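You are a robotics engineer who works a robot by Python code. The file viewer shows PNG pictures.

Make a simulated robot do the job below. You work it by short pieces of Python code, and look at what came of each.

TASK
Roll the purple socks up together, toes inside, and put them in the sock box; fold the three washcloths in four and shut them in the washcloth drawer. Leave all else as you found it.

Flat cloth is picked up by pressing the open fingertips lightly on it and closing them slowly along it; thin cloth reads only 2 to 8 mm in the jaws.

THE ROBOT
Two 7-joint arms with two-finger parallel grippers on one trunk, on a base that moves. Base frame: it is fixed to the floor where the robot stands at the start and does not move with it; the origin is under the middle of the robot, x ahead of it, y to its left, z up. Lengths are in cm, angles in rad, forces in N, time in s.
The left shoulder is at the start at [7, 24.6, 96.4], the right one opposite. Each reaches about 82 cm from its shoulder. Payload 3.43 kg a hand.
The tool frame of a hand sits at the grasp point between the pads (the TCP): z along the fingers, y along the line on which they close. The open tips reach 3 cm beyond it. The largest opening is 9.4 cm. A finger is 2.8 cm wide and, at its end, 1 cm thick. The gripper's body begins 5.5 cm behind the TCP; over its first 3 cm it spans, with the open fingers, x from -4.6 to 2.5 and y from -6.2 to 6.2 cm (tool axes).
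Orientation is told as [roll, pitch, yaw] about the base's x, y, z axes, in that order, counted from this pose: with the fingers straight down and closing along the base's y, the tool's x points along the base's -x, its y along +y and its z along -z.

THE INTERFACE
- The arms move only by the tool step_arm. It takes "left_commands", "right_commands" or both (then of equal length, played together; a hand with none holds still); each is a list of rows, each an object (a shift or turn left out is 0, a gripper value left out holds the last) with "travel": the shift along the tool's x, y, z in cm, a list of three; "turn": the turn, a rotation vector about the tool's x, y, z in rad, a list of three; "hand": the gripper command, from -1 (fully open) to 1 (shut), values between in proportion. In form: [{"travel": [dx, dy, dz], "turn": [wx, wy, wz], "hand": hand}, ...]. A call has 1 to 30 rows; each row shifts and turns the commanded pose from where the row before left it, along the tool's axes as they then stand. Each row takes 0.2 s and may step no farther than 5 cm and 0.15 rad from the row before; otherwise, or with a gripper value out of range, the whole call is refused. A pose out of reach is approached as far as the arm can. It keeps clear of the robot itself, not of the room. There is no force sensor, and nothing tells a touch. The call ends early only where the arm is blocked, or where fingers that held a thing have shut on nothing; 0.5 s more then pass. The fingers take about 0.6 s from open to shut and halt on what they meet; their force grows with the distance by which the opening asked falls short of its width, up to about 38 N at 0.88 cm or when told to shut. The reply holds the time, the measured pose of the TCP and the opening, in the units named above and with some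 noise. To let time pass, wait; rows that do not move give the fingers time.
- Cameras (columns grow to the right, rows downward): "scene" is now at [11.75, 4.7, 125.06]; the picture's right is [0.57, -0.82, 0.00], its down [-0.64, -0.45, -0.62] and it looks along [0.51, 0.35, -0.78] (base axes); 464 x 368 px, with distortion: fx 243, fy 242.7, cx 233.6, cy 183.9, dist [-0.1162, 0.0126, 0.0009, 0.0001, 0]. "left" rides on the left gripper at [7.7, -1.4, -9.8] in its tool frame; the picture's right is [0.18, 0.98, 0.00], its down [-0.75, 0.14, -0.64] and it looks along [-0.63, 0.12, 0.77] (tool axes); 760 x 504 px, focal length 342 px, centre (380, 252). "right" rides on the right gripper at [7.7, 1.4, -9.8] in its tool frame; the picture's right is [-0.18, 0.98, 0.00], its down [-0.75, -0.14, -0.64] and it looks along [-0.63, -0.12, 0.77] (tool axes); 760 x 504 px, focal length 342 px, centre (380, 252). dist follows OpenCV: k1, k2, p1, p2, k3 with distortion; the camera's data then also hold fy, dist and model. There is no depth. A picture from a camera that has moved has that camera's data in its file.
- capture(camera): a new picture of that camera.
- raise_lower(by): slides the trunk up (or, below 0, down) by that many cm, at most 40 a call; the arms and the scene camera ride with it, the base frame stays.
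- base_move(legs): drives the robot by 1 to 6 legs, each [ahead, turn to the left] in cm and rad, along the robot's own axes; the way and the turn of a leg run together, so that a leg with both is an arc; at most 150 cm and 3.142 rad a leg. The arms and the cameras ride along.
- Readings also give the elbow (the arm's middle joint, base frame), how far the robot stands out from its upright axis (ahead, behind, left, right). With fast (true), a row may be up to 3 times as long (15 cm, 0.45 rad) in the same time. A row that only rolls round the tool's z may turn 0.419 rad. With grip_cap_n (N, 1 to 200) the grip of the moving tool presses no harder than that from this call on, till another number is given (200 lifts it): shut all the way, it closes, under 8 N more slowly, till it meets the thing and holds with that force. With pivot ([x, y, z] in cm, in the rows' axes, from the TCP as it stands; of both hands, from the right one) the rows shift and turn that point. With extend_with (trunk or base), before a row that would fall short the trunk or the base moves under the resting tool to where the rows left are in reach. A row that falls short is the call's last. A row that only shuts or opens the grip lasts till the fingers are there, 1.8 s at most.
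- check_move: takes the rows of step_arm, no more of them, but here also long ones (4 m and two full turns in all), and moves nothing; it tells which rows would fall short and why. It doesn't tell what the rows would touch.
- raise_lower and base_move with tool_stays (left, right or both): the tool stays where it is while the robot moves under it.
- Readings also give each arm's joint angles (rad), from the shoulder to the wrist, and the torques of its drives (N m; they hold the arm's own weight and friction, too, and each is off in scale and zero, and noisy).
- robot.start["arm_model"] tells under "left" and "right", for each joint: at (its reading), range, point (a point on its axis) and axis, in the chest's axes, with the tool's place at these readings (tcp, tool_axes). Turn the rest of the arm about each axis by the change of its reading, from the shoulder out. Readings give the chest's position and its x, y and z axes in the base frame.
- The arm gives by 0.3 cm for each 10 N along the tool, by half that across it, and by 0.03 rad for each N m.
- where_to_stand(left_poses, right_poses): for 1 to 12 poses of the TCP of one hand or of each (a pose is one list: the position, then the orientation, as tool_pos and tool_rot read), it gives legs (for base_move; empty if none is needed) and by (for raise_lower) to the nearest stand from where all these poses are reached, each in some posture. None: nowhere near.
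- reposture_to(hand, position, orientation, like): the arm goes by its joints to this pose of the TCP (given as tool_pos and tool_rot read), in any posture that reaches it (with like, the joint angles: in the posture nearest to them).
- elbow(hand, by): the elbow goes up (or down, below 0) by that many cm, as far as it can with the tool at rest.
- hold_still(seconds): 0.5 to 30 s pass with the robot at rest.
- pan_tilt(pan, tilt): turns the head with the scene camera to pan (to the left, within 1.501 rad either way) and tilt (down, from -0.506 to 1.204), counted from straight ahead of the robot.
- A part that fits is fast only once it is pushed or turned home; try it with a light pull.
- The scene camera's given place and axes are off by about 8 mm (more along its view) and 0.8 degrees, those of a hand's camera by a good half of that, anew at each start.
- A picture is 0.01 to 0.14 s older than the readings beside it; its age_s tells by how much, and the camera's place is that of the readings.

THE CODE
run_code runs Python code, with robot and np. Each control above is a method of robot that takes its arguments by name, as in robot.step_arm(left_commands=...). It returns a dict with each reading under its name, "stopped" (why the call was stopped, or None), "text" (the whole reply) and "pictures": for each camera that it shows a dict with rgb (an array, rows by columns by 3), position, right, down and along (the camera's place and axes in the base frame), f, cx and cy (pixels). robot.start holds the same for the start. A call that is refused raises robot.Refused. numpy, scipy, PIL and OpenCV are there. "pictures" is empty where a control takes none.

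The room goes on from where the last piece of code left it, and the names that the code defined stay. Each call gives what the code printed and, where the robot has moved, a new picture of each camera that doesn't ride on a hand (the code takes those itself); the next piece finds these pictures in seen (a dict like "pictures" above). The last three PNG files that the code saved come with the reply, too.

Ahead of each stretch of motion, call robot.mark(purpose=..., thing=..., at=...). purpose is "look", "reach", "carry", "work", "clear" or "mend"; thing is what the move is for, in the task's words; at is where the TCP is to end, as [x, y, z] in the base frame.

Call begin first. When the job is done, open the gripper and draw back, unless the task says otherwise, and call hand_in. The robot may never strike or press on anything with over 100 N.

Request:
begin()

```text
The code runs in /workdir/runs/start0.
time: 0.0
left_tool_pos: [34.63, 46.8, 93.43]
left_tool_rot: [0.0, 0.0, -0.005]
left_finger_gap: 9.41
left_joint angles: [2.777, -0.281, -0.951, 2.002, 0.897, -1.408, -0.702]
left_joint torques: [9.02, -4.3, -4.53, -7.5, -0.01, 0.07, 0.02]
left_elbow: [18.8, 18.9, 122.4]
right_tool_pos: [35.48, 5.72, 86.52]
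right_tool_rot: [0.0, 0.0, -0.002]
right_finger_gap: 9.41
right_joint angles: [2.093, 0.195, 1.395, 1.843, 1.553, 1.656, -2.082]
right_joint torques: [11.6, 3.25, 7.9, -4.69, 0.01, 0.0, 0.01]
right_elbow: [32.4, -27.4, 110.4]
trunk travel left (down, up): [-54.4, 29.6]
robot x, y, heading: [-0.1, -0.07, 0.002]
stands out: [41.0, 27.0, 53.0, 33.0]
chest position: [0.01, 0.01, 96.42]
chest axes: [[1.0, 0.0, -0.0001], [0.0, 1.0, -0.0001], [0.0001, 0.0001, 1.0]]
head pan, tilt: [0.607, 0.901]
at 0 s; pictures: scene
```

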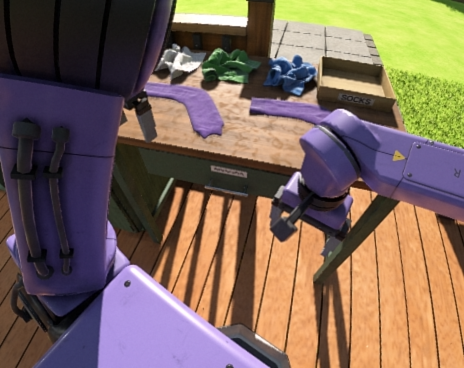

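```python
from PIL import Image
import json
print(robot.start.keys())
for k,v in robot.start.items():
    if k not in('pictures','text'): print(k, v)
def save(p,name,scale=1):
    im=Image.fromarray(np.asarray(p['rgb']).astype('uint8'))
    if scale!=1: im=im.resize((int(im.width*scale),int(im.height*scale)),Image.LANCZOS)
    im.save(name)
P={}
for c in ['scene','left','right']:
    r=robot.capture(camera=c)
    p=r['pictures'][c]; P[c]=p
    print({k:v for k,v in p.items() if k!='rgb'})
    save(p,c+'.png',2.5 if c=='scene' else 1.4)
```

```text
dict_keys(['stopped', 'text', 'time', 'left_tool_pos', 'left_tool_rot', 'left_finger_gap', 'left_joint angles', 'left_joint torques', 'left_elbow', 'right_tool_pos', 'right_tool_rot', 'right_finger_gap', 'right_joint angles', 'right_joint torques', 'right_elbow', 'trunk travel left (down, up)', 'robot x, y, heading', 'stands out', 'chest position', 'chest axes', 'head pan, tilt', 'pictures', 'arm_model'])
stopped None
time 0.0
left_tool_pos [34.63, 46.8, 93.43]
left_tool_rot [0.0, 0.0, -0.005]
left_finger_gap 9.41
left_joint angles [2.777, -0.281, -0.951, 2.002, 0.897, -1.408, -0.702]
left_joint torques [9.02, -4.3, -4.53, -7.5, -0.01, 0.07, 0.02]
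left_elbow [18.8, 18.9, 122.4]
right_tool_pos [35.48, 5.72, 86.52]
right_tool_rot [0.0, 0.0, -0.002]
right_finger_gap 9.41
right_joint angles [2.093, 0.195, 1.395, 1.843, 1.553, 1.656, -2.082]
right_joint torques [11.6, 3.25, 7.9, -4.69, 0.01, 0.0, 0.01]
right_elbow [32.4, -27.4, 110.4]
trunk travel left (down, up) [-54.4, 29.6]
robot x, y, heading [-0.1, -0.07, 0.002]
stands out [41.0, 27.0, 53.0, 33.0]
chest position [0.01, 0.01, 96.42]
chest axes [[1.0, 0.0, -0.0001], [0.0, 1.0, -0.0001], [0.0001, 0.0001, 1.0]]
head pan, tilt [0.607, 0.901]
arm_model {'left': {'at': [2.7763, -0.28152, -0.95155, 2.00119, 0.89727, -1.40883, -0.70127], 'range': [[-1.15192, 2.96706], [-0.40143, 2.56563], [-2.56563, 2.56563], [0.03491, 2.51327], [-2.86234, 2.86234], [-2.86234, 2.86234], [-3.00197, 3.00197]], 'point': [[6.99, 17.7, 0.01], [6.99, 24.62, 0.01], [9.97, 22.2, 7.8], [18.77, 18.89, 26.0], [25.0, 27.96, 24.46], [34.62, 46.76, 16.03], [34.62, 46.77, 10.53]], 'axis': [[0.0, -1.0, -0.0001], [-0.934, 0.0, 0.3572], [-0.3431, 0.278, -0.8972], [-0.703, 0.5575, 0.4416], [-0.4229, -0.8269, 0.3706], [0.5551, -0.6648, 0.4999], [-0.0001, -0.0005, 1.0]], 'slides': [False, False, False, False, False, False, False], 'tcp': [34.62, 46.77, -2.97], 'tool_axes': [[-1.0, 0.0053, -0.0001], [0.0053, 1.0, 0.0005], [0.0001, 0.0005, -1.0]]}, 'right': {'at': [2.0923, 0.19495, 1.39504, 1.84394, 1.55387, 1.65579, -2.08235], 'range': [[-1.15192, 2.96706], [-0.40143, 2.56563], [-2.56563, 2.56563], [0.03491, 2.51327], [-2.86234, 2.86234], [-2.86234, 2.86234], [-3.00197, 3.00197]], 'point': [[6.99, -17.72, 0.01], [6.99, -24.64, 0.0], [14.38, -26.32, 4.25], [32.37, -27.39, 13.99], [35.14, -16.65, 13.35], [35.46, 5.69, 9.12], [35.46, 5.69, 3.62]], 'axis': [[0.0, -1.0, -0.0001], [0.4983, 0.0001, -0.867], [0.8506, -0.1938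, 0.4889], [-0.4613, 0.1715, 0.8705], [0.0137, 0.9824, -0.1862], [-0.7544, 0.4248, -0.5004], [0.0004, 0.0003, -1.0]], 'slides': [False, False, False, False, False, False, False], 'tcp': [35.47, 5.7, -9.88], 'tool_axes': [[-1.0, 0.0011, -0.0004], [0.0011, 1.0, 0.0003], [0.0004, 0.0003, -1.0]]}}
{'position': array([ 11.75,   4.7 , 125.06]), 'right': array([ 0.57  , -0.8216,  0.    ]), 'down': array([-0.6439, -0.4468, -0.6211]), 'along': array([ 0.5103,  0.354 , -0.7837]), 'f': 243.0, 'cx': 233.6, 'cy': 183.9, 'fy': 242.7, 'dist': array([-1.162e-01,  1.260e-02,  9.000e-04,  1.000e-04,  0.000e+00]), 'model': 'radial', 'age_s': 0.029}
{'position': array([ 27.05,  45.33, 103.3 ]), 'right': array([-1.811e-01,  9.835e-01, -6.000e-04]), 'down': array([0.7534, 0.1392, 0.6426]), 'along': array([ 0.6321,  0.1159, -0.7663]), 'f': 341.6, 'cx': 380.0, 'cy': 252.0, 'age_s': 0.027}
{'position': array([27.72,  7.18, 96.3 ]), 'right': array([ 1.830e-01,  9.831e-01, -5.000e-04]), 'down': array([ 0.753 , -0.1398,  0.643 ]), 'along': array([ 0.6321, -0.118 , -0.7659]), 'f': 341.6, 'cx': 380.0, 'cy': 252.0, 'age_s': 0.045}
at 0 s; pictures: scene.png, left.png, right.png
```

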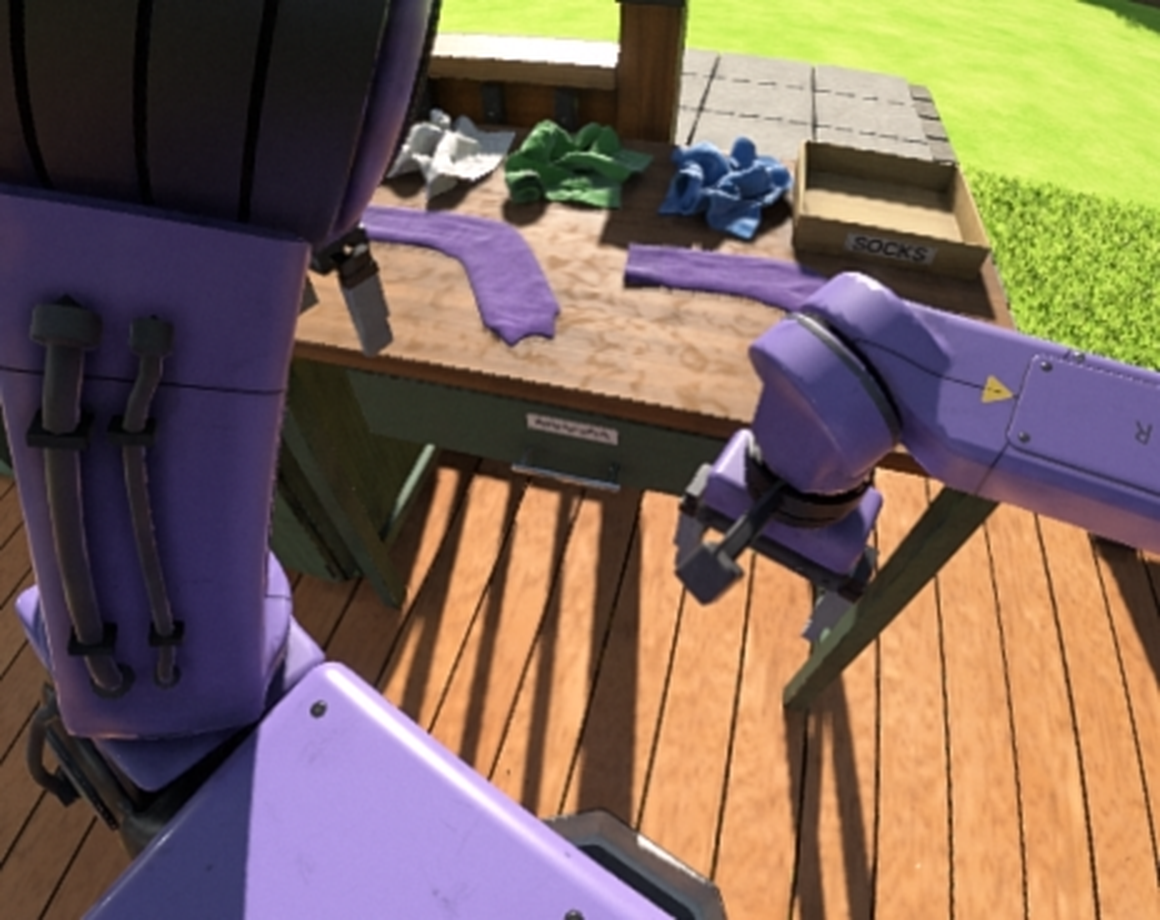

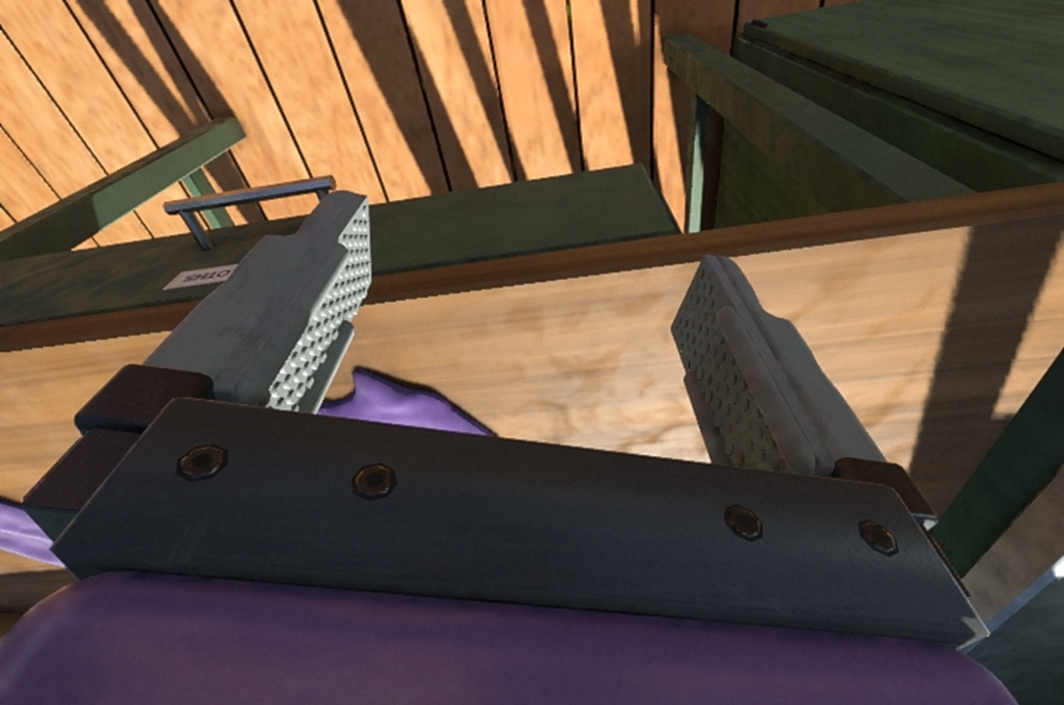

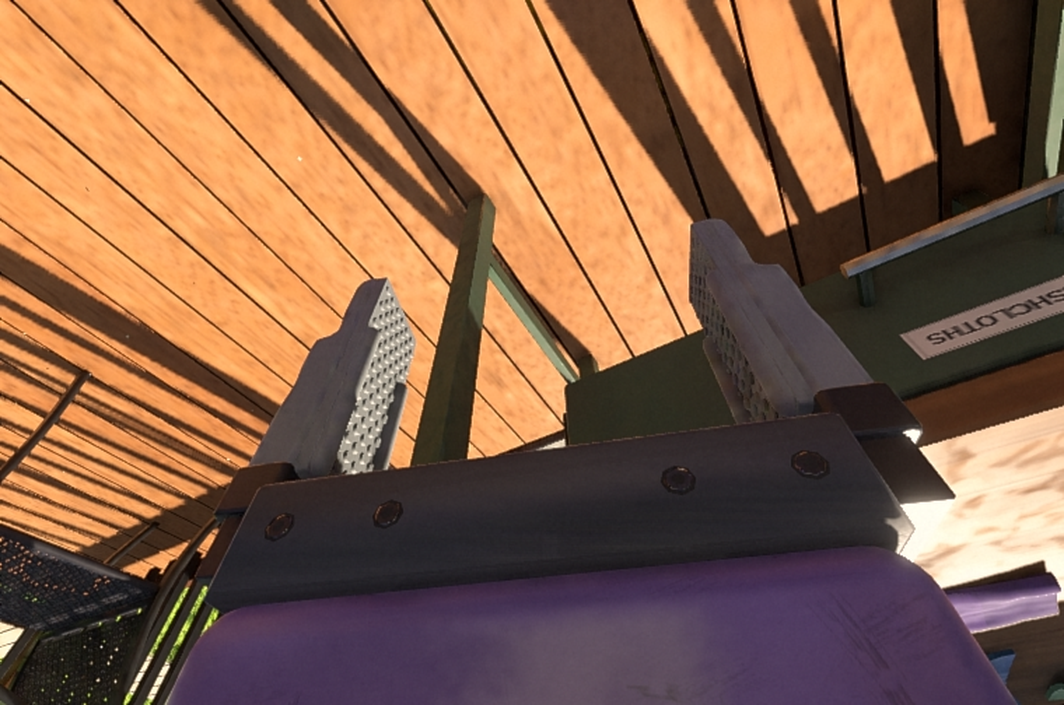

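```python
import cv2
from scipy.spatial.transform import Rotation as Rot
np.set_printoptions(precision=2,suppress=True,linewidth=150)
def ray(p,u,v):
    if 'dist' in p:
        K=np.array([[p['f'],0,p['cx']],[0,p['fy'],p['cy']],[0,0,1]])
        x,y=cv2.undistortPointsIter(np.array([[[u,v]]],float),K,np.array(p['dist']),None,None,(3,100,1e-9))[0,0]
    else:
        x,y=(u-p['cx'])/p['f'],(v-p['cy'])/p['f']
    d=np.array(p['along'])+x*np.array(p['right'])+y*np.array(p['down'])
    return np.array(p['position'],float),d/np.linalg.norm(d)
def onz(p,u,v,z):
    o,d=ray(p,u,v); return o+d*(z-o[2])/d[2]
def proj(p,X):
    X=np.atleast_2d(np.array(X,float))-p['position']
    c=np.stack([X@p['right'],X@p['down'],X@p['along']],1)
    x=c[:,0]/c[:,2]; y=c[:,1]/c[:,2]
    if 'dist' in p:
        k1,k2,p1,p2,k3=p['dist']; r2=x*x+y*y; s=1+k1*r2+k2*r2*r2+k3*r2**3
        x,y=x*s+2*p1*x*y+p2*(r2+2*x*x), y*s+p1*(r2+2*y*y)+2*p2*x*y
        return np.stack([p['f']*x+p['cx'],p['fy']*y+p['cy']],1)
    return np.stack([p['f']*x+p['cx'],p['f']*y+p['cy']],1)
def tri(*obs):
    A=np.zeros((3,3));b=np.zeros(3);rs=[]
    for p,u,v in obs:
        o,d=ray(p,u,v); M=np.eye(3)-np.outer(d,d); A+=M;b+=M@o;rs.append((o,M))
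    X=np.linalg.solve(A,b)
    return X,[round(float(np.linalg.norm(M@(X-o))),2) for o,M in rs]
S,L,R=P['scene'],P['left'],P['right']
print('sock tip',tri((S,511/2.5,345/2.5),(L,358/1.4,368/1.4)))
print('handle left',tri((S,514/2.5,467/2.5),(L,333/1.4,181/1.4)))
print('handle right',tri((S,618/2.5,487/2.5),(L,167/1.4,208/1.4),(R,843/1.4,268/1.4)))
print('label right',tri((S,617/2.5,444/2.5),(R,901/1.4,336/1.4),(L,181/1.4,272/1.4)))
print('sock2 cuff',tri((S,626/2.5,284/2.5),(R,1046/1.4,568/1.4)))
print('leg',tri((S,793/2.5,707/2.5),(R,480/1.4,197/1.4),(L,240/1.4,125/1.4)))
im=Image.fromarray(S['rgb']).crop((130,20,430,220)).resize((1500,1000),Image.LANCZOS); im.save('a.png')
```

```text
sock tip (array([47.26, 38.76, 82.77]), [0.25, 0.25])
handle left (array([40.95, 34.48, 71.9 ]), [0.13, 0.13])
handle right (array([45.18, 23.05, 71.62]), [0.61, 0.23, 0.48])
label right (array([47.87, 25.06, 75.06]), [0.51, 0.41, 0.22])
sock2 cuff (array([66.66, 36.43, 80.37]), [0.04, 0.04])
leg (array([ 66.79, -11.44,  -6.73]), [0.65, 0.45, 0.36])
at 0 s; pictures: a.png
```

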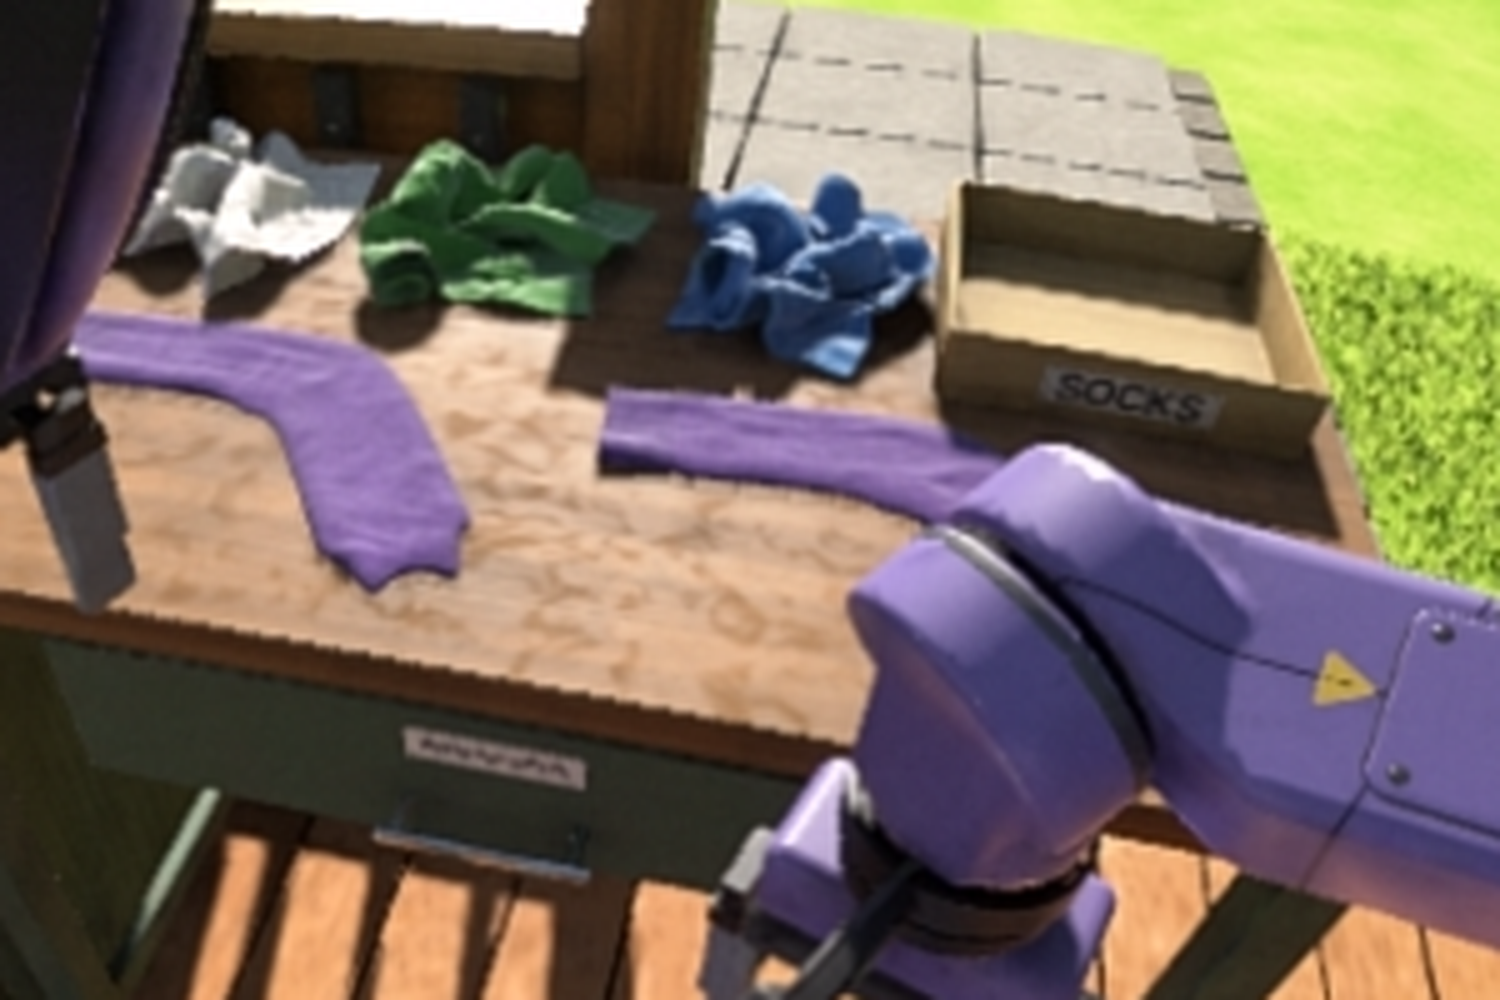

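```python
for z in (81,82):
    E=np.array([onz(S,u/5+130,v/5+20,z) for u,v in [(0,590),(400,660),(850,738),(1150,790)]]); print(E)
    E=np.array([onz(L,u/1.4,v/1.4,z) for u,v in [(0,351),(400,300),(800,245),(1060,210)]]); print(E)
    print(np.polyfit(E[:,1],E[:,0],1))
    print([onz(S,u/5+130,v/5+20,z) for u,v in [(1380,555),(1330,420),(1310,455),(938,405),(700,185),(380,160)]])
    print([onz(R,u/1.4,v/1.4,z) for u,v in [(925,445),(1060,400)]])
```

```text
[[37.4  57.92 81.  ]
 [45.63 35.65 81.  ]
 [54.01 14.07 81.  ]
 [59.55  0.32 81.  ]]
[[51.17 16.91 81.  ]
 [43.01 40.78 81.  ]
 [35.88 60.88 81.  ]
 [31.87 72.31 81.  ]]
[-0.35 57.13]
[array([87.44, -6.85, 81.  ]), array([101.53,  -1.39,  81.  ]), array([95.85, -0.94, 81.  ]), array([85.03, 21.76, 81.  ]), array([105.39,  50.99,  81.  ]), array([93.97, 76.4 , 81.  ])]
[array([49.82, 22.97, 81.  ]), array([47.49, 27.93, 81.  ])]
[[36.82 56.71 82.  ]
 [44.86 34.95 82.  ]
 [53.05 13.86 82.  ]
 [58.46  0.42 82.  ]]
[[50.09 18.19 82.  ]
 [42.29 40.98 82.  ]
 [35.48 60.18 82.  ]
 [31.65 71.1  82.  ]]
[-0.35 56.49]
[array([85.72, -6.59, 82.  ]), array([99.49, -1.25, 82.  ]), array([93.94, -0.81, 82.  ]), array([83.36, 21.37, 82.  ]), array([103.26,  49.94,  82.  ]), array([92.11, 74.77, 82.  ])]
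[array([48.37, 21.94, 82.  ]), array([46.2 , 26.58, 82.  ])]
at 0 s; pictures: none, as the robot has not moved
```

```python
TH=0.345
def Rz(a): return Rot.from_euler('z',a).as_matrix()
def Ry(a): return Rot.from_euler('y',a).as_matrix()
def Rx(a): return Rot.from_euler('x',a).as_matrix()
def toT(X): return np.array(X,float)@Rz(TH)
def toB(X): return np.array(X,float)@Rz(TH).T
print('leg L',toT(onz(S,398/2.5,605/2.5,0)),toT(onz(L,668/1.4,38/1.4,0)))
print('leg R',toT(onz(S,793/2.5,707/2.5,0)),toT(onz(R,480/1.4,197/1.4,0)),toT(onz(L,240/1.4,125/1.4,0)))
print('cab',toT(onz(S,345/2.5,580/2.5,0)),toT(onz(L,738/1.4,35/1.4,0)),toT(onz(L,860/1.4,0/1.4,3)))
print('base',onz(S,620/2.5,812/2.5,25),onz(S,720/2.5,890/2.5,25))
print('chest',onz(S,330/2.5,663/2.5,105),onz(S,660/2.5,915/2.5,105))
print('drawer', toT(tri((L,640/1.4,164/1.4),(S,365/2.5,435/2.5))[0]))
def onplane(p,u,v,n,c):
    o,d=ray(p,u,v); return o+d*(c-o@n)/(d@n)
nA=toB([1,0,0])
for af in (53.5,54.5):
  print(af,[toT(onplane(L,u/1.4,v/1.4,nA,af)) for u,v in [(640,164),(680,232),(215,250),(0,262)]],[toT(onplane(R,u/1.4,v/1.4,nA,af)) for u,v in [(567,385),(867,305)]])
print(toT([40.95,34.48,71.9]),toT([45.18,23.05,71.62]),toT([47.87,25.06,75.06]))
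AM=robot.start['arm_model']
for h in AM:
    m=AM[h]; pts=np.array(m['point']); print(h,np.linalg.norm(pts[3]-pts[1]),np.linalg.norm(pts[5]-pts[3]),np.linalg.norm(np.array(m['tcp'])-pts[5]))
print([x for x in dir(robot) if not x.startswith('_')])
```

```text
leg L [57.46 55.59  0.  ] [56.63 55.87  0.  ]
leg R [ 57.27 -31.68   0.  ] [ 56.62 -31.53   0.  ] [ 57.64 -28.95   0.  ]
cab [59.73 70.35  0.  ] [58.22 68.36  0.  ] [55.95 87.14  3.  ]
base [25.24  7.57 25.  ] [24.34 -9.85 25.  ]
chest [ 12.56  15.84 105.  ] [ 12.81   2.87 105.  ]
drawer [53.2  39.43 68.33]
53.5 [array([53.5 , 39.22, 68.45]), array([53.5 , 39.49, 79.36]), array([53.5 ,  7.94, 71.73]), array([ 53.5 , -14.83,  66.91])] [array([ 53.5 , -13.91,  67.93]), array([53.5 ,  6.83, 71.67])]
54.5 [array([54.5 , 39.66, 65.71]), array([54.5 , 39.96, 77.48]), array([54.5 ,  5.93, 69.24]), array([ 54.5 , -18.63,  64.04])] [array([ 54.5 , -14.36,  66.79]), array([54.5 ,  7.21, 70.68])]
[50.2 18.6 71.9] [50.31  6.41 71.62] [53.52  7.39 75.06]
left 29.104662856662674 33.576186501745546 19.000002631578763
right 29.110599444188704 33.579032148053344 19.000005263157167
['Refused', 'start']
at 0 s; pictures: none, as the robot has not moved
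```

```python
from scipy.optimize import least_squares
from scipy.spatial.transform import Slerp
R0=np.diag([-1.,1,-1])
def rpy2R(r): return Rot.from_euler('xyz',r).as_matrix()@R0
def R2rpy(Rm): return Rot.from_matrix(Rm@R0).as_euler('xyz')
def rv(v): return Rot.from_rotvec(v).as_matrix()
def fk(h,q,full=False):
    m=AM[h]; Rm=np.eye(3); t=np.zeros(3); pts=[]; axs=[]
    for i in range(7):
        a=np.array(m['axis'][i]); a=a/np.linalg.norm(a); p=np.array(m['point'][i])
        pts.append(Rm@p+t); axs.append(Rm@a)
        Ri=rv(a*(q[i]-m['at'][i]))
        t=t+Rm@(p-Ri@p); Rm=Rm@Ri
    pos=Rm@np.array(m['tcp'])+t; Ro=Rm@np.array(m['tool_axes']).T
    if full: return pos,Ro,np.array(pts),np.array(axs)
    return pos,Ro
for h in ('left','right'):
    print(h,fk(h,robot.start[h+'_joint angles']))
    pos,Ro,pts,axs=fk(h,np.zeros(7),True); print(pos,'\n',Ro,'\n',pts,'\n',axs)
ST=dict(robot.start)
def upd(r):
    for k,v in r.items():
        if k not in ('pictures',): ST[k]=v
    return r
def pose(h):
    "measured pose in table frame"
    return toT(ST[h+'_tool_pos']), Rz(-TH)@rpy2R(ST[h+'_tool_rot'])
def status():
    for h in ('left','right'):
        p,Rm=pose(h); print(h,p,np.round(R2rpy(Rm),3),'gap',ST[h+'_finger_gap'],'q',ST[h+'_joint angles'],'elb',toT(ST[h+'_elbow']))
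    b=ST['robot x, y, heading']; print('t',ST['time'],'base',toT([b[0],b[1],0])[:2],round(b[2]-TH,3),'chest',toT(ST['chest position']),'out',ST['stands out'],'stopped',ST['stopped'])
status()
```

```text
left (array([34.61, 46.76, -2.99]), array([[-1.  ,  0.01,  0.  ],
       [ 0.01,  1.  , -0.  ],
       [-0.  , -0.  , -1.  ]]))
[  6.99  24.61 -81.39] 
 [[-1.  0. -0.]
 [ 0.  1. -0.]
 [ 0. -0. -1.]] 
 [[  6.99  17.7    0.01]
 [  6.99  24.62   0.01]
 [  6.99  24.61  -8.67]
 [  4.02  24.62 -28.94]
 [  6.99  24.62 -39.65]
 [  6.99  24.61 -62.39]
 [  6.99  24.62 -67.89]] 
 [[ 0.   -1.   -0.  ]
 [ 1.    0.    0.  ]
 [-0.    0.    1.  ]
 [ 0.    1.   -0.  ]
 [ 0.   -0.    1.  ]
 [ 0.   -0.87  0.5 ]
 [ 0.    0.    1.  ]]
right (array([35.52,  5.7 , -9.85]), array([[-1.,  0.,  0.],
       [ 0.,  1.,  0.],
       [-0.,  0., -1.]]))
[  7.01 -24.61 -81.39] 
 [[-1. -0.  0.]
 [-0.  1.  0.]
 [-0.  0. -1.]] 
 [[  6.99 -17.72   0.01]
 [  6.98 -24.64   0.01]
 [  6.99 -24.64  -8.67]
 [  4.03 -24.64 -28.95]
 [  6.99 -24.63 -39.65]
 [  7.   -24.62 -62.39]
 [  7.   -24.62 -67.89]] 
 [[ 0.   -1.   -0.  ]
 [-1.    0.   -0.  ]
 [ 0.    0.   -1.  ]
 [-0.    1.    0.  ]
 [ 0.    0.   -1.  ]
 [ 0.   -0.87 -0.5 ]
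 [ 0.    0.   -1.  ]]
left [48.42 32.33 93.43] [ 0.    0.   -0.35] gap 9.41 q [2.777, -0.281, -0.951, 2.002, 0.897, -1.408, -0.702] elb [ 24.08  11.43 122.4 ]
right [35.32 -6.62 86.52] [ 0.    0.   -0.35] gap 9.41 q [2.093, 0.195, 1.395, 1.843, 1.553, 1.656, -2.082] elb [ 21.22 -36.74 110.4 ]
t 0.0 base [-0.12 -0.03] -0.343 chest [ 0.01  0.01 96.42] out [41.0, 27.0, 53.0, 33.0] stopped None
at 0 s; pictures: none, as the robot has not moved
```

```python
from PIL import ImageDraw
ZT=81.7
def top(p,name=None,z=None,a=(48,120),l=(-40,65),s=12,grid=5,marks=None,gamma=1.0):
    z=ZT if z is None else z
    W=int((l[1]-l[0])*s);H=int((a[1]-a[0])*s)
    ll=l[1]-(np.arange(W)+.5)/s; aa=a[1]-(np.arange(H)+.5)/s
    A,Lg=np.meshgrid(aa,ll,indexing='ij')
    X=toB(np.stack([A.ravel(),Lg.ravel(),np.full(A.size,z)],1))
    uv=proj(p,X).astype(np.float32)
    dep=(X-p['position'])@p['along']; uv[dep<1]=-10
    im=cv2.remap(np.asarray(p['rgb']).astype('uint8'),uv[:,0].reshape(H,W),uv[:,1].reshape(H,W),cv2.INTER_CUBIC)
    if gamma!=1: im=(255*(im/255.)**gamma).astype('uint8')
    if name is None: return im
    I=Image.fromarray(im); d=ImageDraw.Draw(I,'RGBA')
    if grid:
        for v in np.arange(np.ceil(a[0]/grid)*grid,a[1],grid):
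            y=(a[1]-v)*s; d.line([(0,y),(W,y)],fill=(255,255,255,60)); d.text((2,y+1),str(int(v)),fill=(255,255,0))
        for v in np.arange(np.ceil(l[0]/grid)*grid,l[1],grid):
            x=(l[1]-v)*s; d.line([(x,0),(x,H)],fill=(255,255,255,60)); d.text((x+2,2),str(int(v)),fill=(255,255,0))
    for m in (marks or []):
        x=(l[1]-m[1])*s;y=(a[1]-m[0])*s; d.ellipse([x-4,y-4,x+4,y+4],outline=(255,0,0),width=2)
    I.save(name); return im
_=top(S,'a.png')
```

```text
at 0 s; pictures: a.png
```

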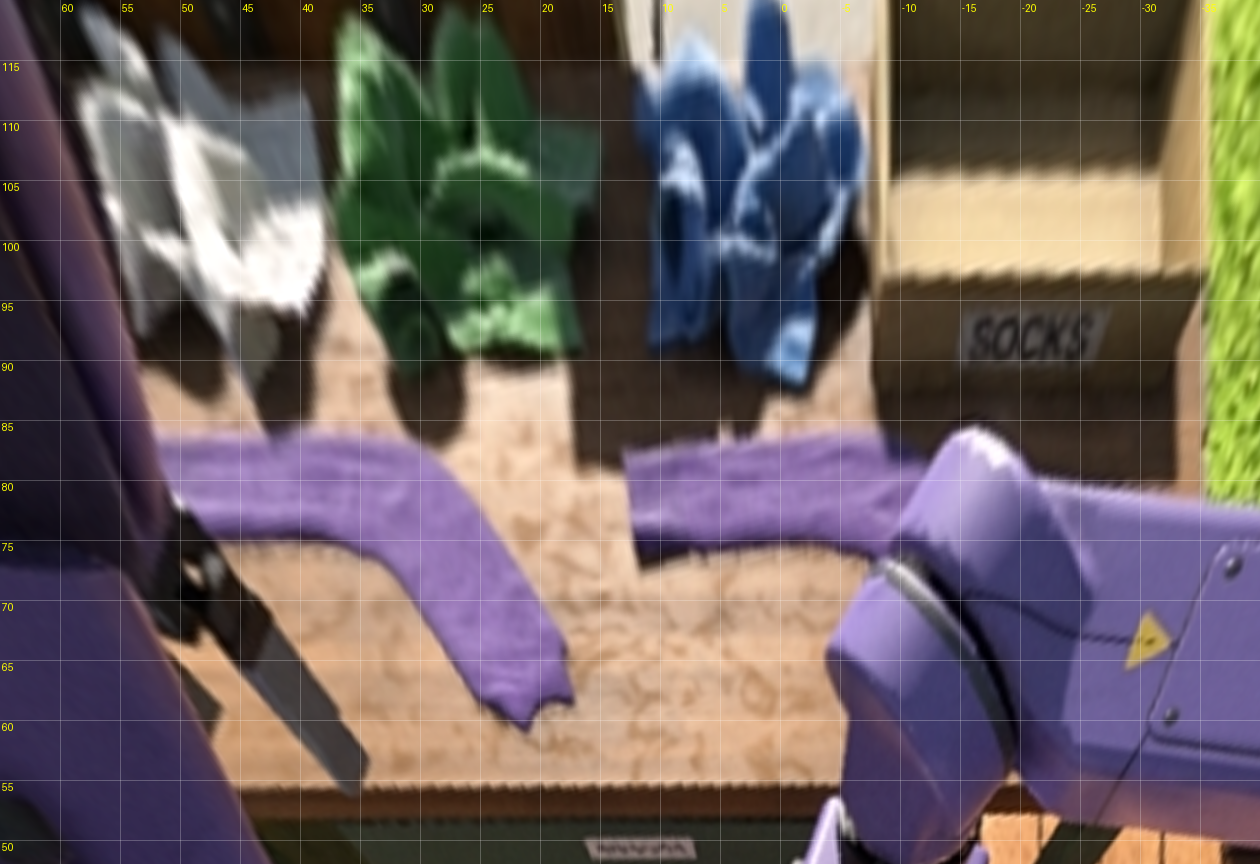

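```python
def arcs(legs,x=0,y=0,h=0):
    for s,t in legs:
        if abs(t)<1e-6: x+=s*np.cos(h);y+=s*np.sin(h)
        else: x+=s/t*(np.sin(h+t)-np.sin(h)); y-=s/t*(np.cos(h+t)-np.cos(h))
        h+=t
    return np.array([x,y,h])
sol=least_squares(lambda v: arcs([[v[0],v[1]],[v[2],0],[v[0],v[3]]],0,0,-0.343)[[0,1,2]].tolist().__class__(np.r_[arcs([[v[0],v[1]],[v[2],0],[v[0],v[3]]],0,0,-0.343)-[25,12.6,0],v[0]-5]),[5,0.8,18,-0.5])
v=sol.x; legs=[[v[0],v[1]],[v[2],0],[v[0],v[3]]]; print(legs,arcs(legs,0,0,-0.343))
robot.mark(purpose="reach",thing="purple socks",at=toB([72,0,105]).tolist())
upd(robot.raise_lower(by=22)); status()
upd(robot.base_move(legs=[[float(a),float(b)] for a,b in legs])); status()
upd(robot.pan_tilt(pan=0,tilt=1.0)); status()
```

```text
[[np.float64(5.0), np.float64(0.9398766414769015)], [np.float64(18.75530163361588), 0], [np.float64(5.0), np.float64(-0.5968766414769014)]] [25.  12.6  0. ]
left [ 48.46  32.35 115.31] [ 0.    0.   -0.35] gap 9.41 q [2.775, -0.279, -0.951, 2.002, 0.897, -1.407, -0.702] elb [ 24.12  11.52 144.4 ]
right [ 35.32  -6.6  108.4 ] [ 0.    0.   -0.35] gap 9.41 q [2.091, 0.194, 1.395, 1.845, 1.553, 1.655, -2.08] elb [ 21.22 -36.74 132.4 ]
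t 3.3 base [-0.12 -0.03] -0.343 chest [  0.03   0.01 118.38] out [41.0, 27.0, 53.0, 33.0] stopped None
left [ 59.35  59.67 115.41] [ 0.  0. -0.] gap 9.41 q [2.779, -0.281, -0.949, 2.0, 0.894, -1.408, -0.698] elb [ 43.6   31.72 144.4 ]
right [ 60.33  18.57 108.5 ] [0. 0. 0.] gap 9.41 q [2.093, 0.195, 1.395, 1.845, 1.555, 1.655, -2.082] elb [ 57.45 -14.59 132.4 ]
t 9.1 base [24.86 12.8 ] 0.004 chest [ 24.91  12.75 118.38] out [41.0, 27.0, 53.0, 33.0] stopped None
left [ 59.4   59.62 115.41] [ 0.  0. -0.] gap 9.41 q [2.779, -0.281, -0.949, 2.0, 0.895, -1.408, -0.698] elb [ 43.6   31.72 144.4 ]
right [ 60.39  18.54 108.48] [0. 0. 0.] gap 9.41 q [2.093, 0.195, 1.395, 1.845, 1.555, 1.656, -2.082] elb [ 57.45 -14.59 132.4 ]
t 10.5 base [24.87 12.8 ] 0.004 chest [ 24.98  12.7  118.38] out [41.0, 27.0, 53.0, 33.0] stopped None
at 10 s; pictures: scene
```

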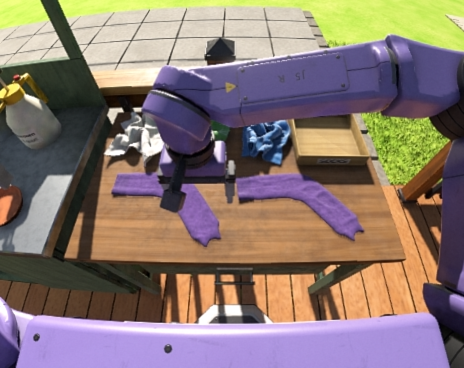

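```python
def cap(c): 
    r=upd(robot.capture(camera=c)); return r['pictures'][c]
def capavg(c,n=4):
    ps=[cap(c) for _ in range(n)]
    p=dict(ps[-1]); p['rgb']=np.mean([q['rgb'].astype(float) for q in ps],0).round().astype('uint8'); return p
def saveh(p,name,scale=1.5,gamma=1):
    im=np.asarray(p['rgb'])[::-1,::-1]
    if gamma!=1: im=(255*(im/255.)**gamma).astype('uint8')
    Image.fromarray(np.ascontiguousarray(im)).resize((int(760*scale),int(504*scale)),Image.LANCZOS).save(name)
def hp(u,v,scale=1.5): return 759.5-u/scale, 503.5-v/scale
S1=capavg('scene');L1=cap('left');R1=cap('right')
print({k:v for k,v in S1.items() if k!='rgb'})
_=top(S1,'a.png'); saveh(L1,'b.png'); saveh(R1,'c.png')
```

```text
{'position': array([ 30.99,  24.71, 146.24]), 'right': array([ 0.34, -0.94,  0.  ]), 'down': array([-0.79, -0.29, -0.54]), 'along': array([ 0.51,  0.19, -0.84]), 'f': 243.0, 'cx': 233.6, 'cy': 183.9, 'fy': 242.7, 'dist': array([-0.12,  0.01,  0.  ,  0.  ,  0.  ]), 'model': 'radial', 'age_s': 0.04}
at 10 s; pictures: a.png, b.png, c.png
```

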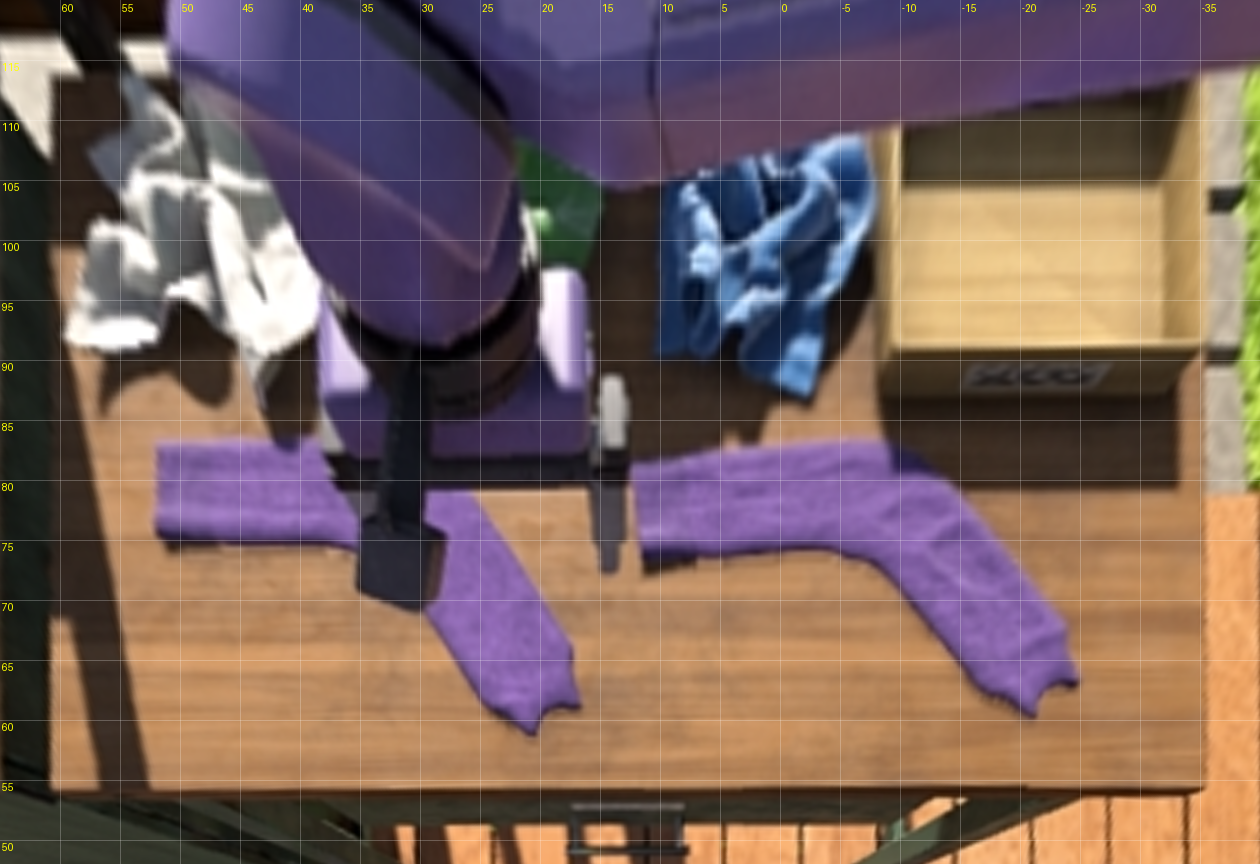

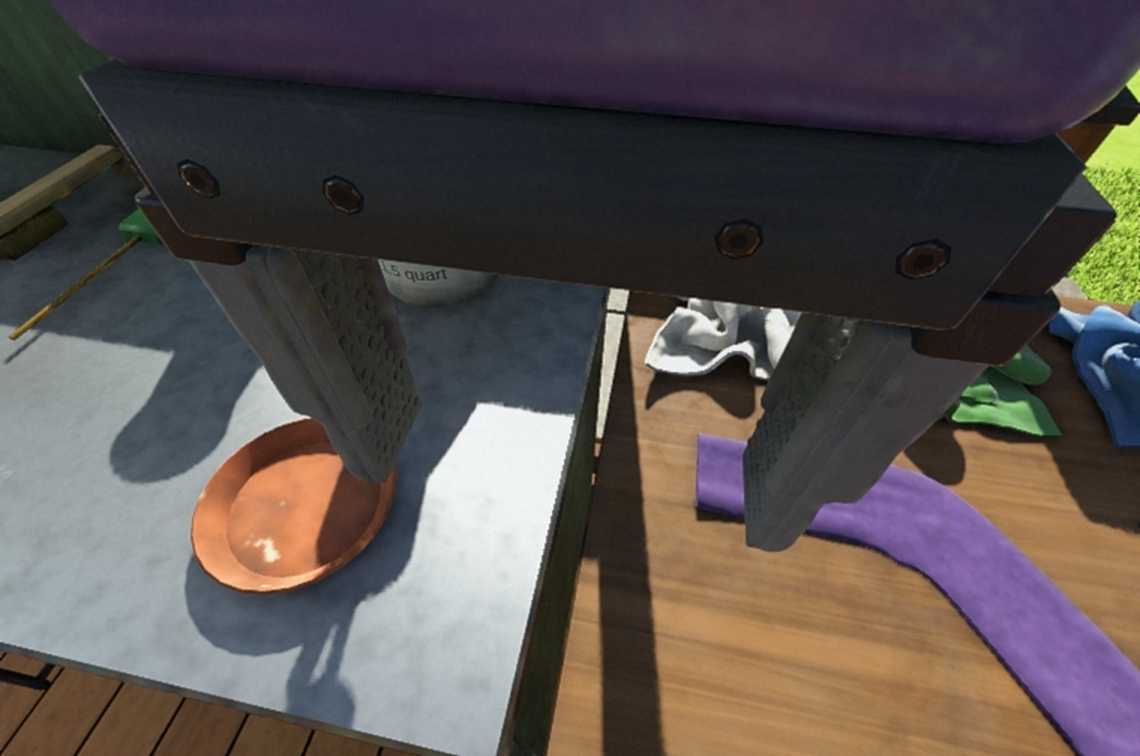

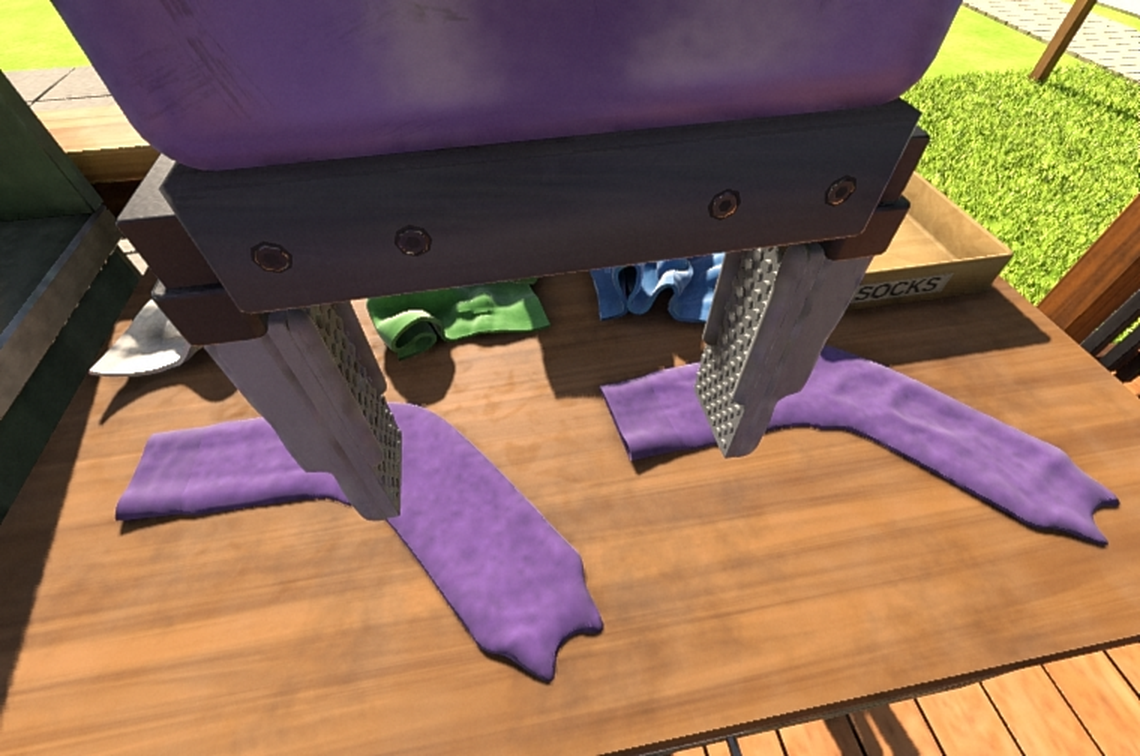

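```python
def tp(p,a,l,z=None): return proj(p,toB([a,l,ZT if z is None else z]))[0]
def T3(*obs):
    X,e=tri(*obs); return toT(X),e
print('cuff1 far',T3((L1,*hp(698,433)),(R1,*hp(149,435))))
print('cuff1 near',T3((L1,*hp(696,507)),(R1,*hp(116,519))))
print('green corner',T3((L1,*hp(1060,434)),(R1,*hp(549,324))))
print('white corner',T3((L1,*hp(645,363)),(R1,*hp(89,372))))
print('toe1',T3((L,358/1.4,368/1.4),(R1,*hp(550,681))))
print('toe1 S',T3((S1,*tp(S1,58.7,20.8)),(R1,*hp(550,681)),(L,358/1.4,368/1.4)))
print('cuff2 near',T3((R,1046/1.4,568/1.4),(R1,*hp(632,459))))
# bench edge
for z in (88,90,92,94): print(z,toT(onz(L1,*hp(607,289),z)),toT(onz(L1,*hp(503,750),z)),toT(onz(R1,*hp(106,206),z)),toT(onz(R1,*hp(0,360),z)))
top(R1,'a.png',z=81.7,a=(48,100)); top(L1,'b.png',z=81.7,a=(48,100));
```

```text
cuff1 far (array([82.68, 50.59, 81.9 ]), [0.01, 0.01])
cuff1 near (array([74.81, 50.49, 81.79]), [0.23, 0.23])
green corner (array([88.73, 15.42, 82.86]), [0.15, 0.15])
white corner (array([89.59, 56.78, 83.53]), [0.07, 0.07])
toe1 (array([58.64, 19.88, 81.32]), [0.24, 0.24])
toe1 S (array([58.46, 20.27, 81.93]), [0.51, 0.34, 0.49])
cuff2 near (array([73.48, 11.01, 81.05]), [0.22, 0.22])
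88 [95.8  62.06 88.  ] [53.58 62.35 88.  ] [109.89  59.87  88.  ] [87.36 59.45 88.  ]
90 [93.44 61.85 90.  ] [53.49 62.12 90.  ] [106.11  57.23  90.  ] [85.06 56.84 90.  ]
92 [91.08 61.64 92.  ] [53.39 61.89 92.  ] [102.32  54.6   92.  ] [82.77 54.23 92.  ]
94 [88.72 61.42 94.  ] [53.29 61.66 94.  ] [98.54 51.96 94.  ] [80.47 51.62 94.  ]
at 10 s; pictures: a.png, b.png
```

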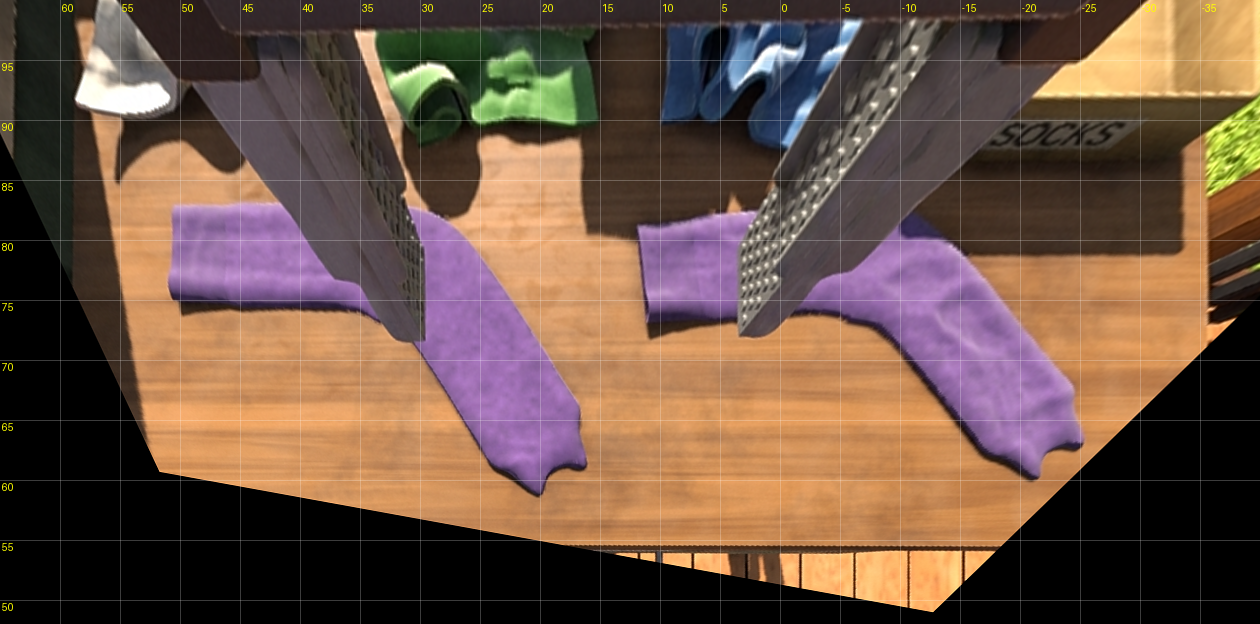

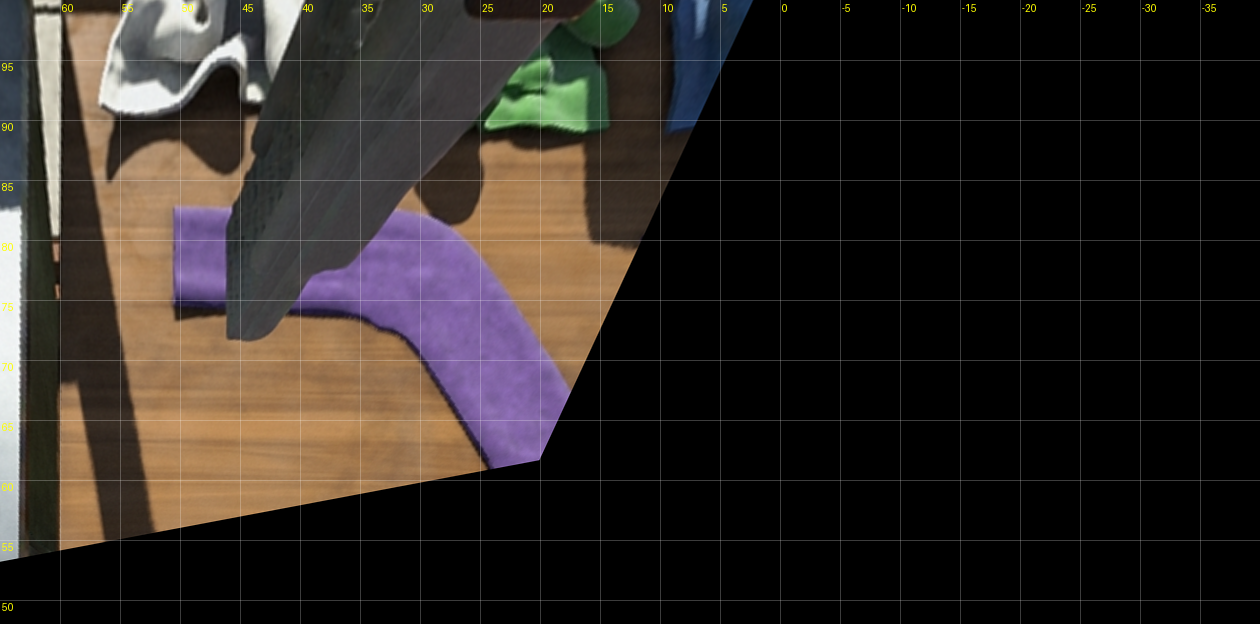

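```python
ZT=81.4
def O(yaw=0,tilt=0,side=0):
    "tool orientation in table frame: fingers down, then tipped: tilt>0 fingers point toward the hand's ahead, side>0 toward its left"
    return Rz(yaw)@Ry(-tilt)@Rx(side)@R0
def G(gap): return float(np.clip(1-2*gap/9.4,-1,1))
CMD={}; GR={'left':9.4,'right':9.4}
def meas(n=4):
    acc={h:[] for h in('left','right')}; tq={h:[] for h in acc}; Rs={h:[] for h in acc}
    for _ in range(n):
        upd(robot.capture(camera='scene'))
        for h in acc: p,Rm=pose(h); acc[h].append(p); Rs[h].append(Rm); tq[h].append(ST[h+'_joint torques'])
    return {h:(np.mean(acc[h],0),Rot.from_matrix(np.array(Rs[h])).mean().as_matrix(),np.mean(tq[h],0)) for h in acc}
def sync(hs=('left','right')):
    m=meas()
    for h in hs: CMD[h]=(m[h][0],m[h][1])
def ang(A,B): return np.linalg.norm(Rot.from_matrix(A.T@B).as_rotvec())
def plan(keys,v=4.5,w=0.14,smooth=True):
    """keys: list of dicts {'left':(p,R,gap),'right':(...),'n':rows,'v':..}; None keeps a value. gives per-row poses"""
    hs=[h for h in('left','right') if any(h in k for k in keys)]
    cur={h:(np.array(CMD[h][0],float),CMD[h][1],GR[h]) for h in hs}; out={h:[] for h in hs}; soft=[]
    for k in keys:
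        nx={}
        for h in hs:
            t=list(k.get(h,()))+[None]*3
            nx[h]=(cur[h][0] if t[0] is None else np.array(t[0],float),cur[h][1] if t[1] is None else t[1],cur[h][2] if t[2] is None else t[2])
        n=max([k.get('n',1)]+[int(np.ceil(max(np.linalg.norm(nx[h][0]-cur[h][0])/k.get('v',v),ang(cur[h][1],nx[h][1])/k.get('w',w))-1e-6)) for h in hs])
        for h in hs:
            d=Rot.from_matrix(cur[h][1].T@nx[h][1]).as_rotvec()
            for i in range(1,n+1):
                s=i/n; out[h].append((cur[h][0]+s*(nx[h][0]-cur[h][0]),cur[h][1]@rv(d*s),cur[h][2]+s*(nx[h][2]-cur[h][2])))
        cur=nx
    return out
def torows(h,seq,start=None):
    p,Rm=start or CMD[h]; rows=[]
    for q,Q,g in seq:
        rows.append({'travel':[float(x) for x in Rm.T@(q-p)],'turn':[float(x) for x in Rot.from_matrix(Rm.T@Q).as_rotvec()],'hand':G(g)}); p,Rm=q,Q
    return rows
def check(keys,**kw):
    out=plan(keys,**kw) if isinstance(keys,list) else keys
    n=len(next(iter(out.values())))
    if n>30:
        idx=sorted(set(np.linspace(0,n-1,30).round().astype(int))); out={h:[s[i] for i in idx] for h,s in out.items()}
    r=robot.check_move(**{h+'_commands':torows(h,s) for h,s in out.items()})
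    print(n,'rows:',r['text'][:900]); return r
def run(out,**kw):
    n=len(next(iter(out.values()))); nch=int(np.ceil(n/30)); ch=int(np.ceil(n/nch))
    for i in range(0,n,ch):
        r=upd(robot.step_arm(**{h+'_commands':torows(h,s[i:i+ch]) for h,s in out.items()},**kw))
        for h,s in out.items():
            e=s[i:i+ch][-1]; CMD[h]=(e[0],e[1]); GR[h]=e[2]
        if r['stopped']:
            print('STOPPED',r['stopped'],r['text'][:600]); sync(tuple(out)); return False
    for h in out:
        p,Rm=pose(h); print(h,'at',p,'err',p-CMD[h][0],'rot err %.3f'%ang(Rm,CMD[h][1]),'gap',ST[h+'_finger_gap'],'q',ST[h+'_joint angles'])
    return True
def go(keys,v=4.5,w=0.14,**kw): return run(plan(keys,v=v,w=w),**kw)
def mark(purpose,thing,at): robot.mark(purpose=purpose,thing=thing,at=[float(x) for x in toB(at)])
sync()
def unit(v): v=np.array(v,float); return v/np.linalg.norm(v)
def yawfor(d): return float(np.arctan2(-d[0],d[1]))   # yaw at which tool y lies along d
dC2=unit([-0.07,1,0]); dT2=unit([0.77,0.64,0])
cuff2=np.array([77.2,11.4,0]); toe2=np.array([62.7,-22.7,0])
pL=cuff2-dC2*3.9; pR=toe2+dT2*4.2
keys=[{'left':(pL+[0,3,96],O(yawfor(dC2)),6),'right':(pR+[0,2,96],O(yawfor(dT2)),6)},{'left':(pL+[0,0,89],None,5.5),'right':(pR+[0,0,89],None,5.5)}]
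r=check(keys); print(r)
```

```text
15 rows: every row is in reach
{'stopped': None, 'text': 'every row is in reach', 'every row is in reach': '', 'pictures': {}}
at 10 s; pictures: scene
```

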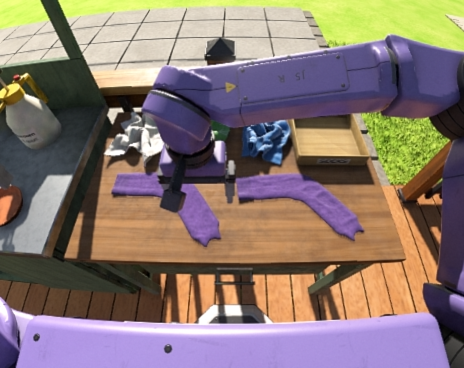

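```python
mark('reach','right purple sock',pL+[0,0,84.6])
go(keys); status()
L2=cap('left');R2=cap('right'); saveh(L2,'a.png'); saveh(R2,'b.png')
m0=meas(); print({h:(m0[h][0]-CMD[h][0],m0[h][2]) for h in m0})
```

```text
left at [77.4   7.46 89.11] err [-0.07 -0.05  0.11] rot err 0.004 gap 5.5 q [1.95, -0.258, 0.63, 1.166, -0.337, -1.082, 1.251]
right at [ 65.84 -20.09  89.  ] err [-0.09 -0.07  0.  ] rot err 0.002 gap 5.5 q [2.023, 1.319, 0.764, 2.107, 1.066, 1.421, -1.906]
left [77.4   7.46 89.11] [-0.   -0.    0.07] gap 5.5 q [1.95, -0.258, 0.63, 1.166, -0.337, -1.082, 1.251] elb [ 58.32  28.35 126.3 ]
right [ 65.84 -20.09  89.  ] [ 0.   -0.   -0.88] gap 5.5 q [2.023, 1.319, 0.764, 2.107, 1.066, 1.421, -1.906] elb [ 41.41 -39.43 120.4 ]
t 14.1 base [24.87 12.8 ] 0.004 chest [ 24.91  12.67 118.31] out [58.0, 27.0, 31.0, 60.0] stopped None
{'left': (array([-0.07, -0.05,  0.11]), array([17.42,  3.09,  4.41, -5.89, -0.07,  0.11,  0.02])), 'right': (array([-0.09, -0.07,  0.  ]), array([ 8.89, -7.28,  7.85, -0.17, -0.03, -0.08,  0.07]))}
at 14 s; pictures: scene, a.png, b.png
```

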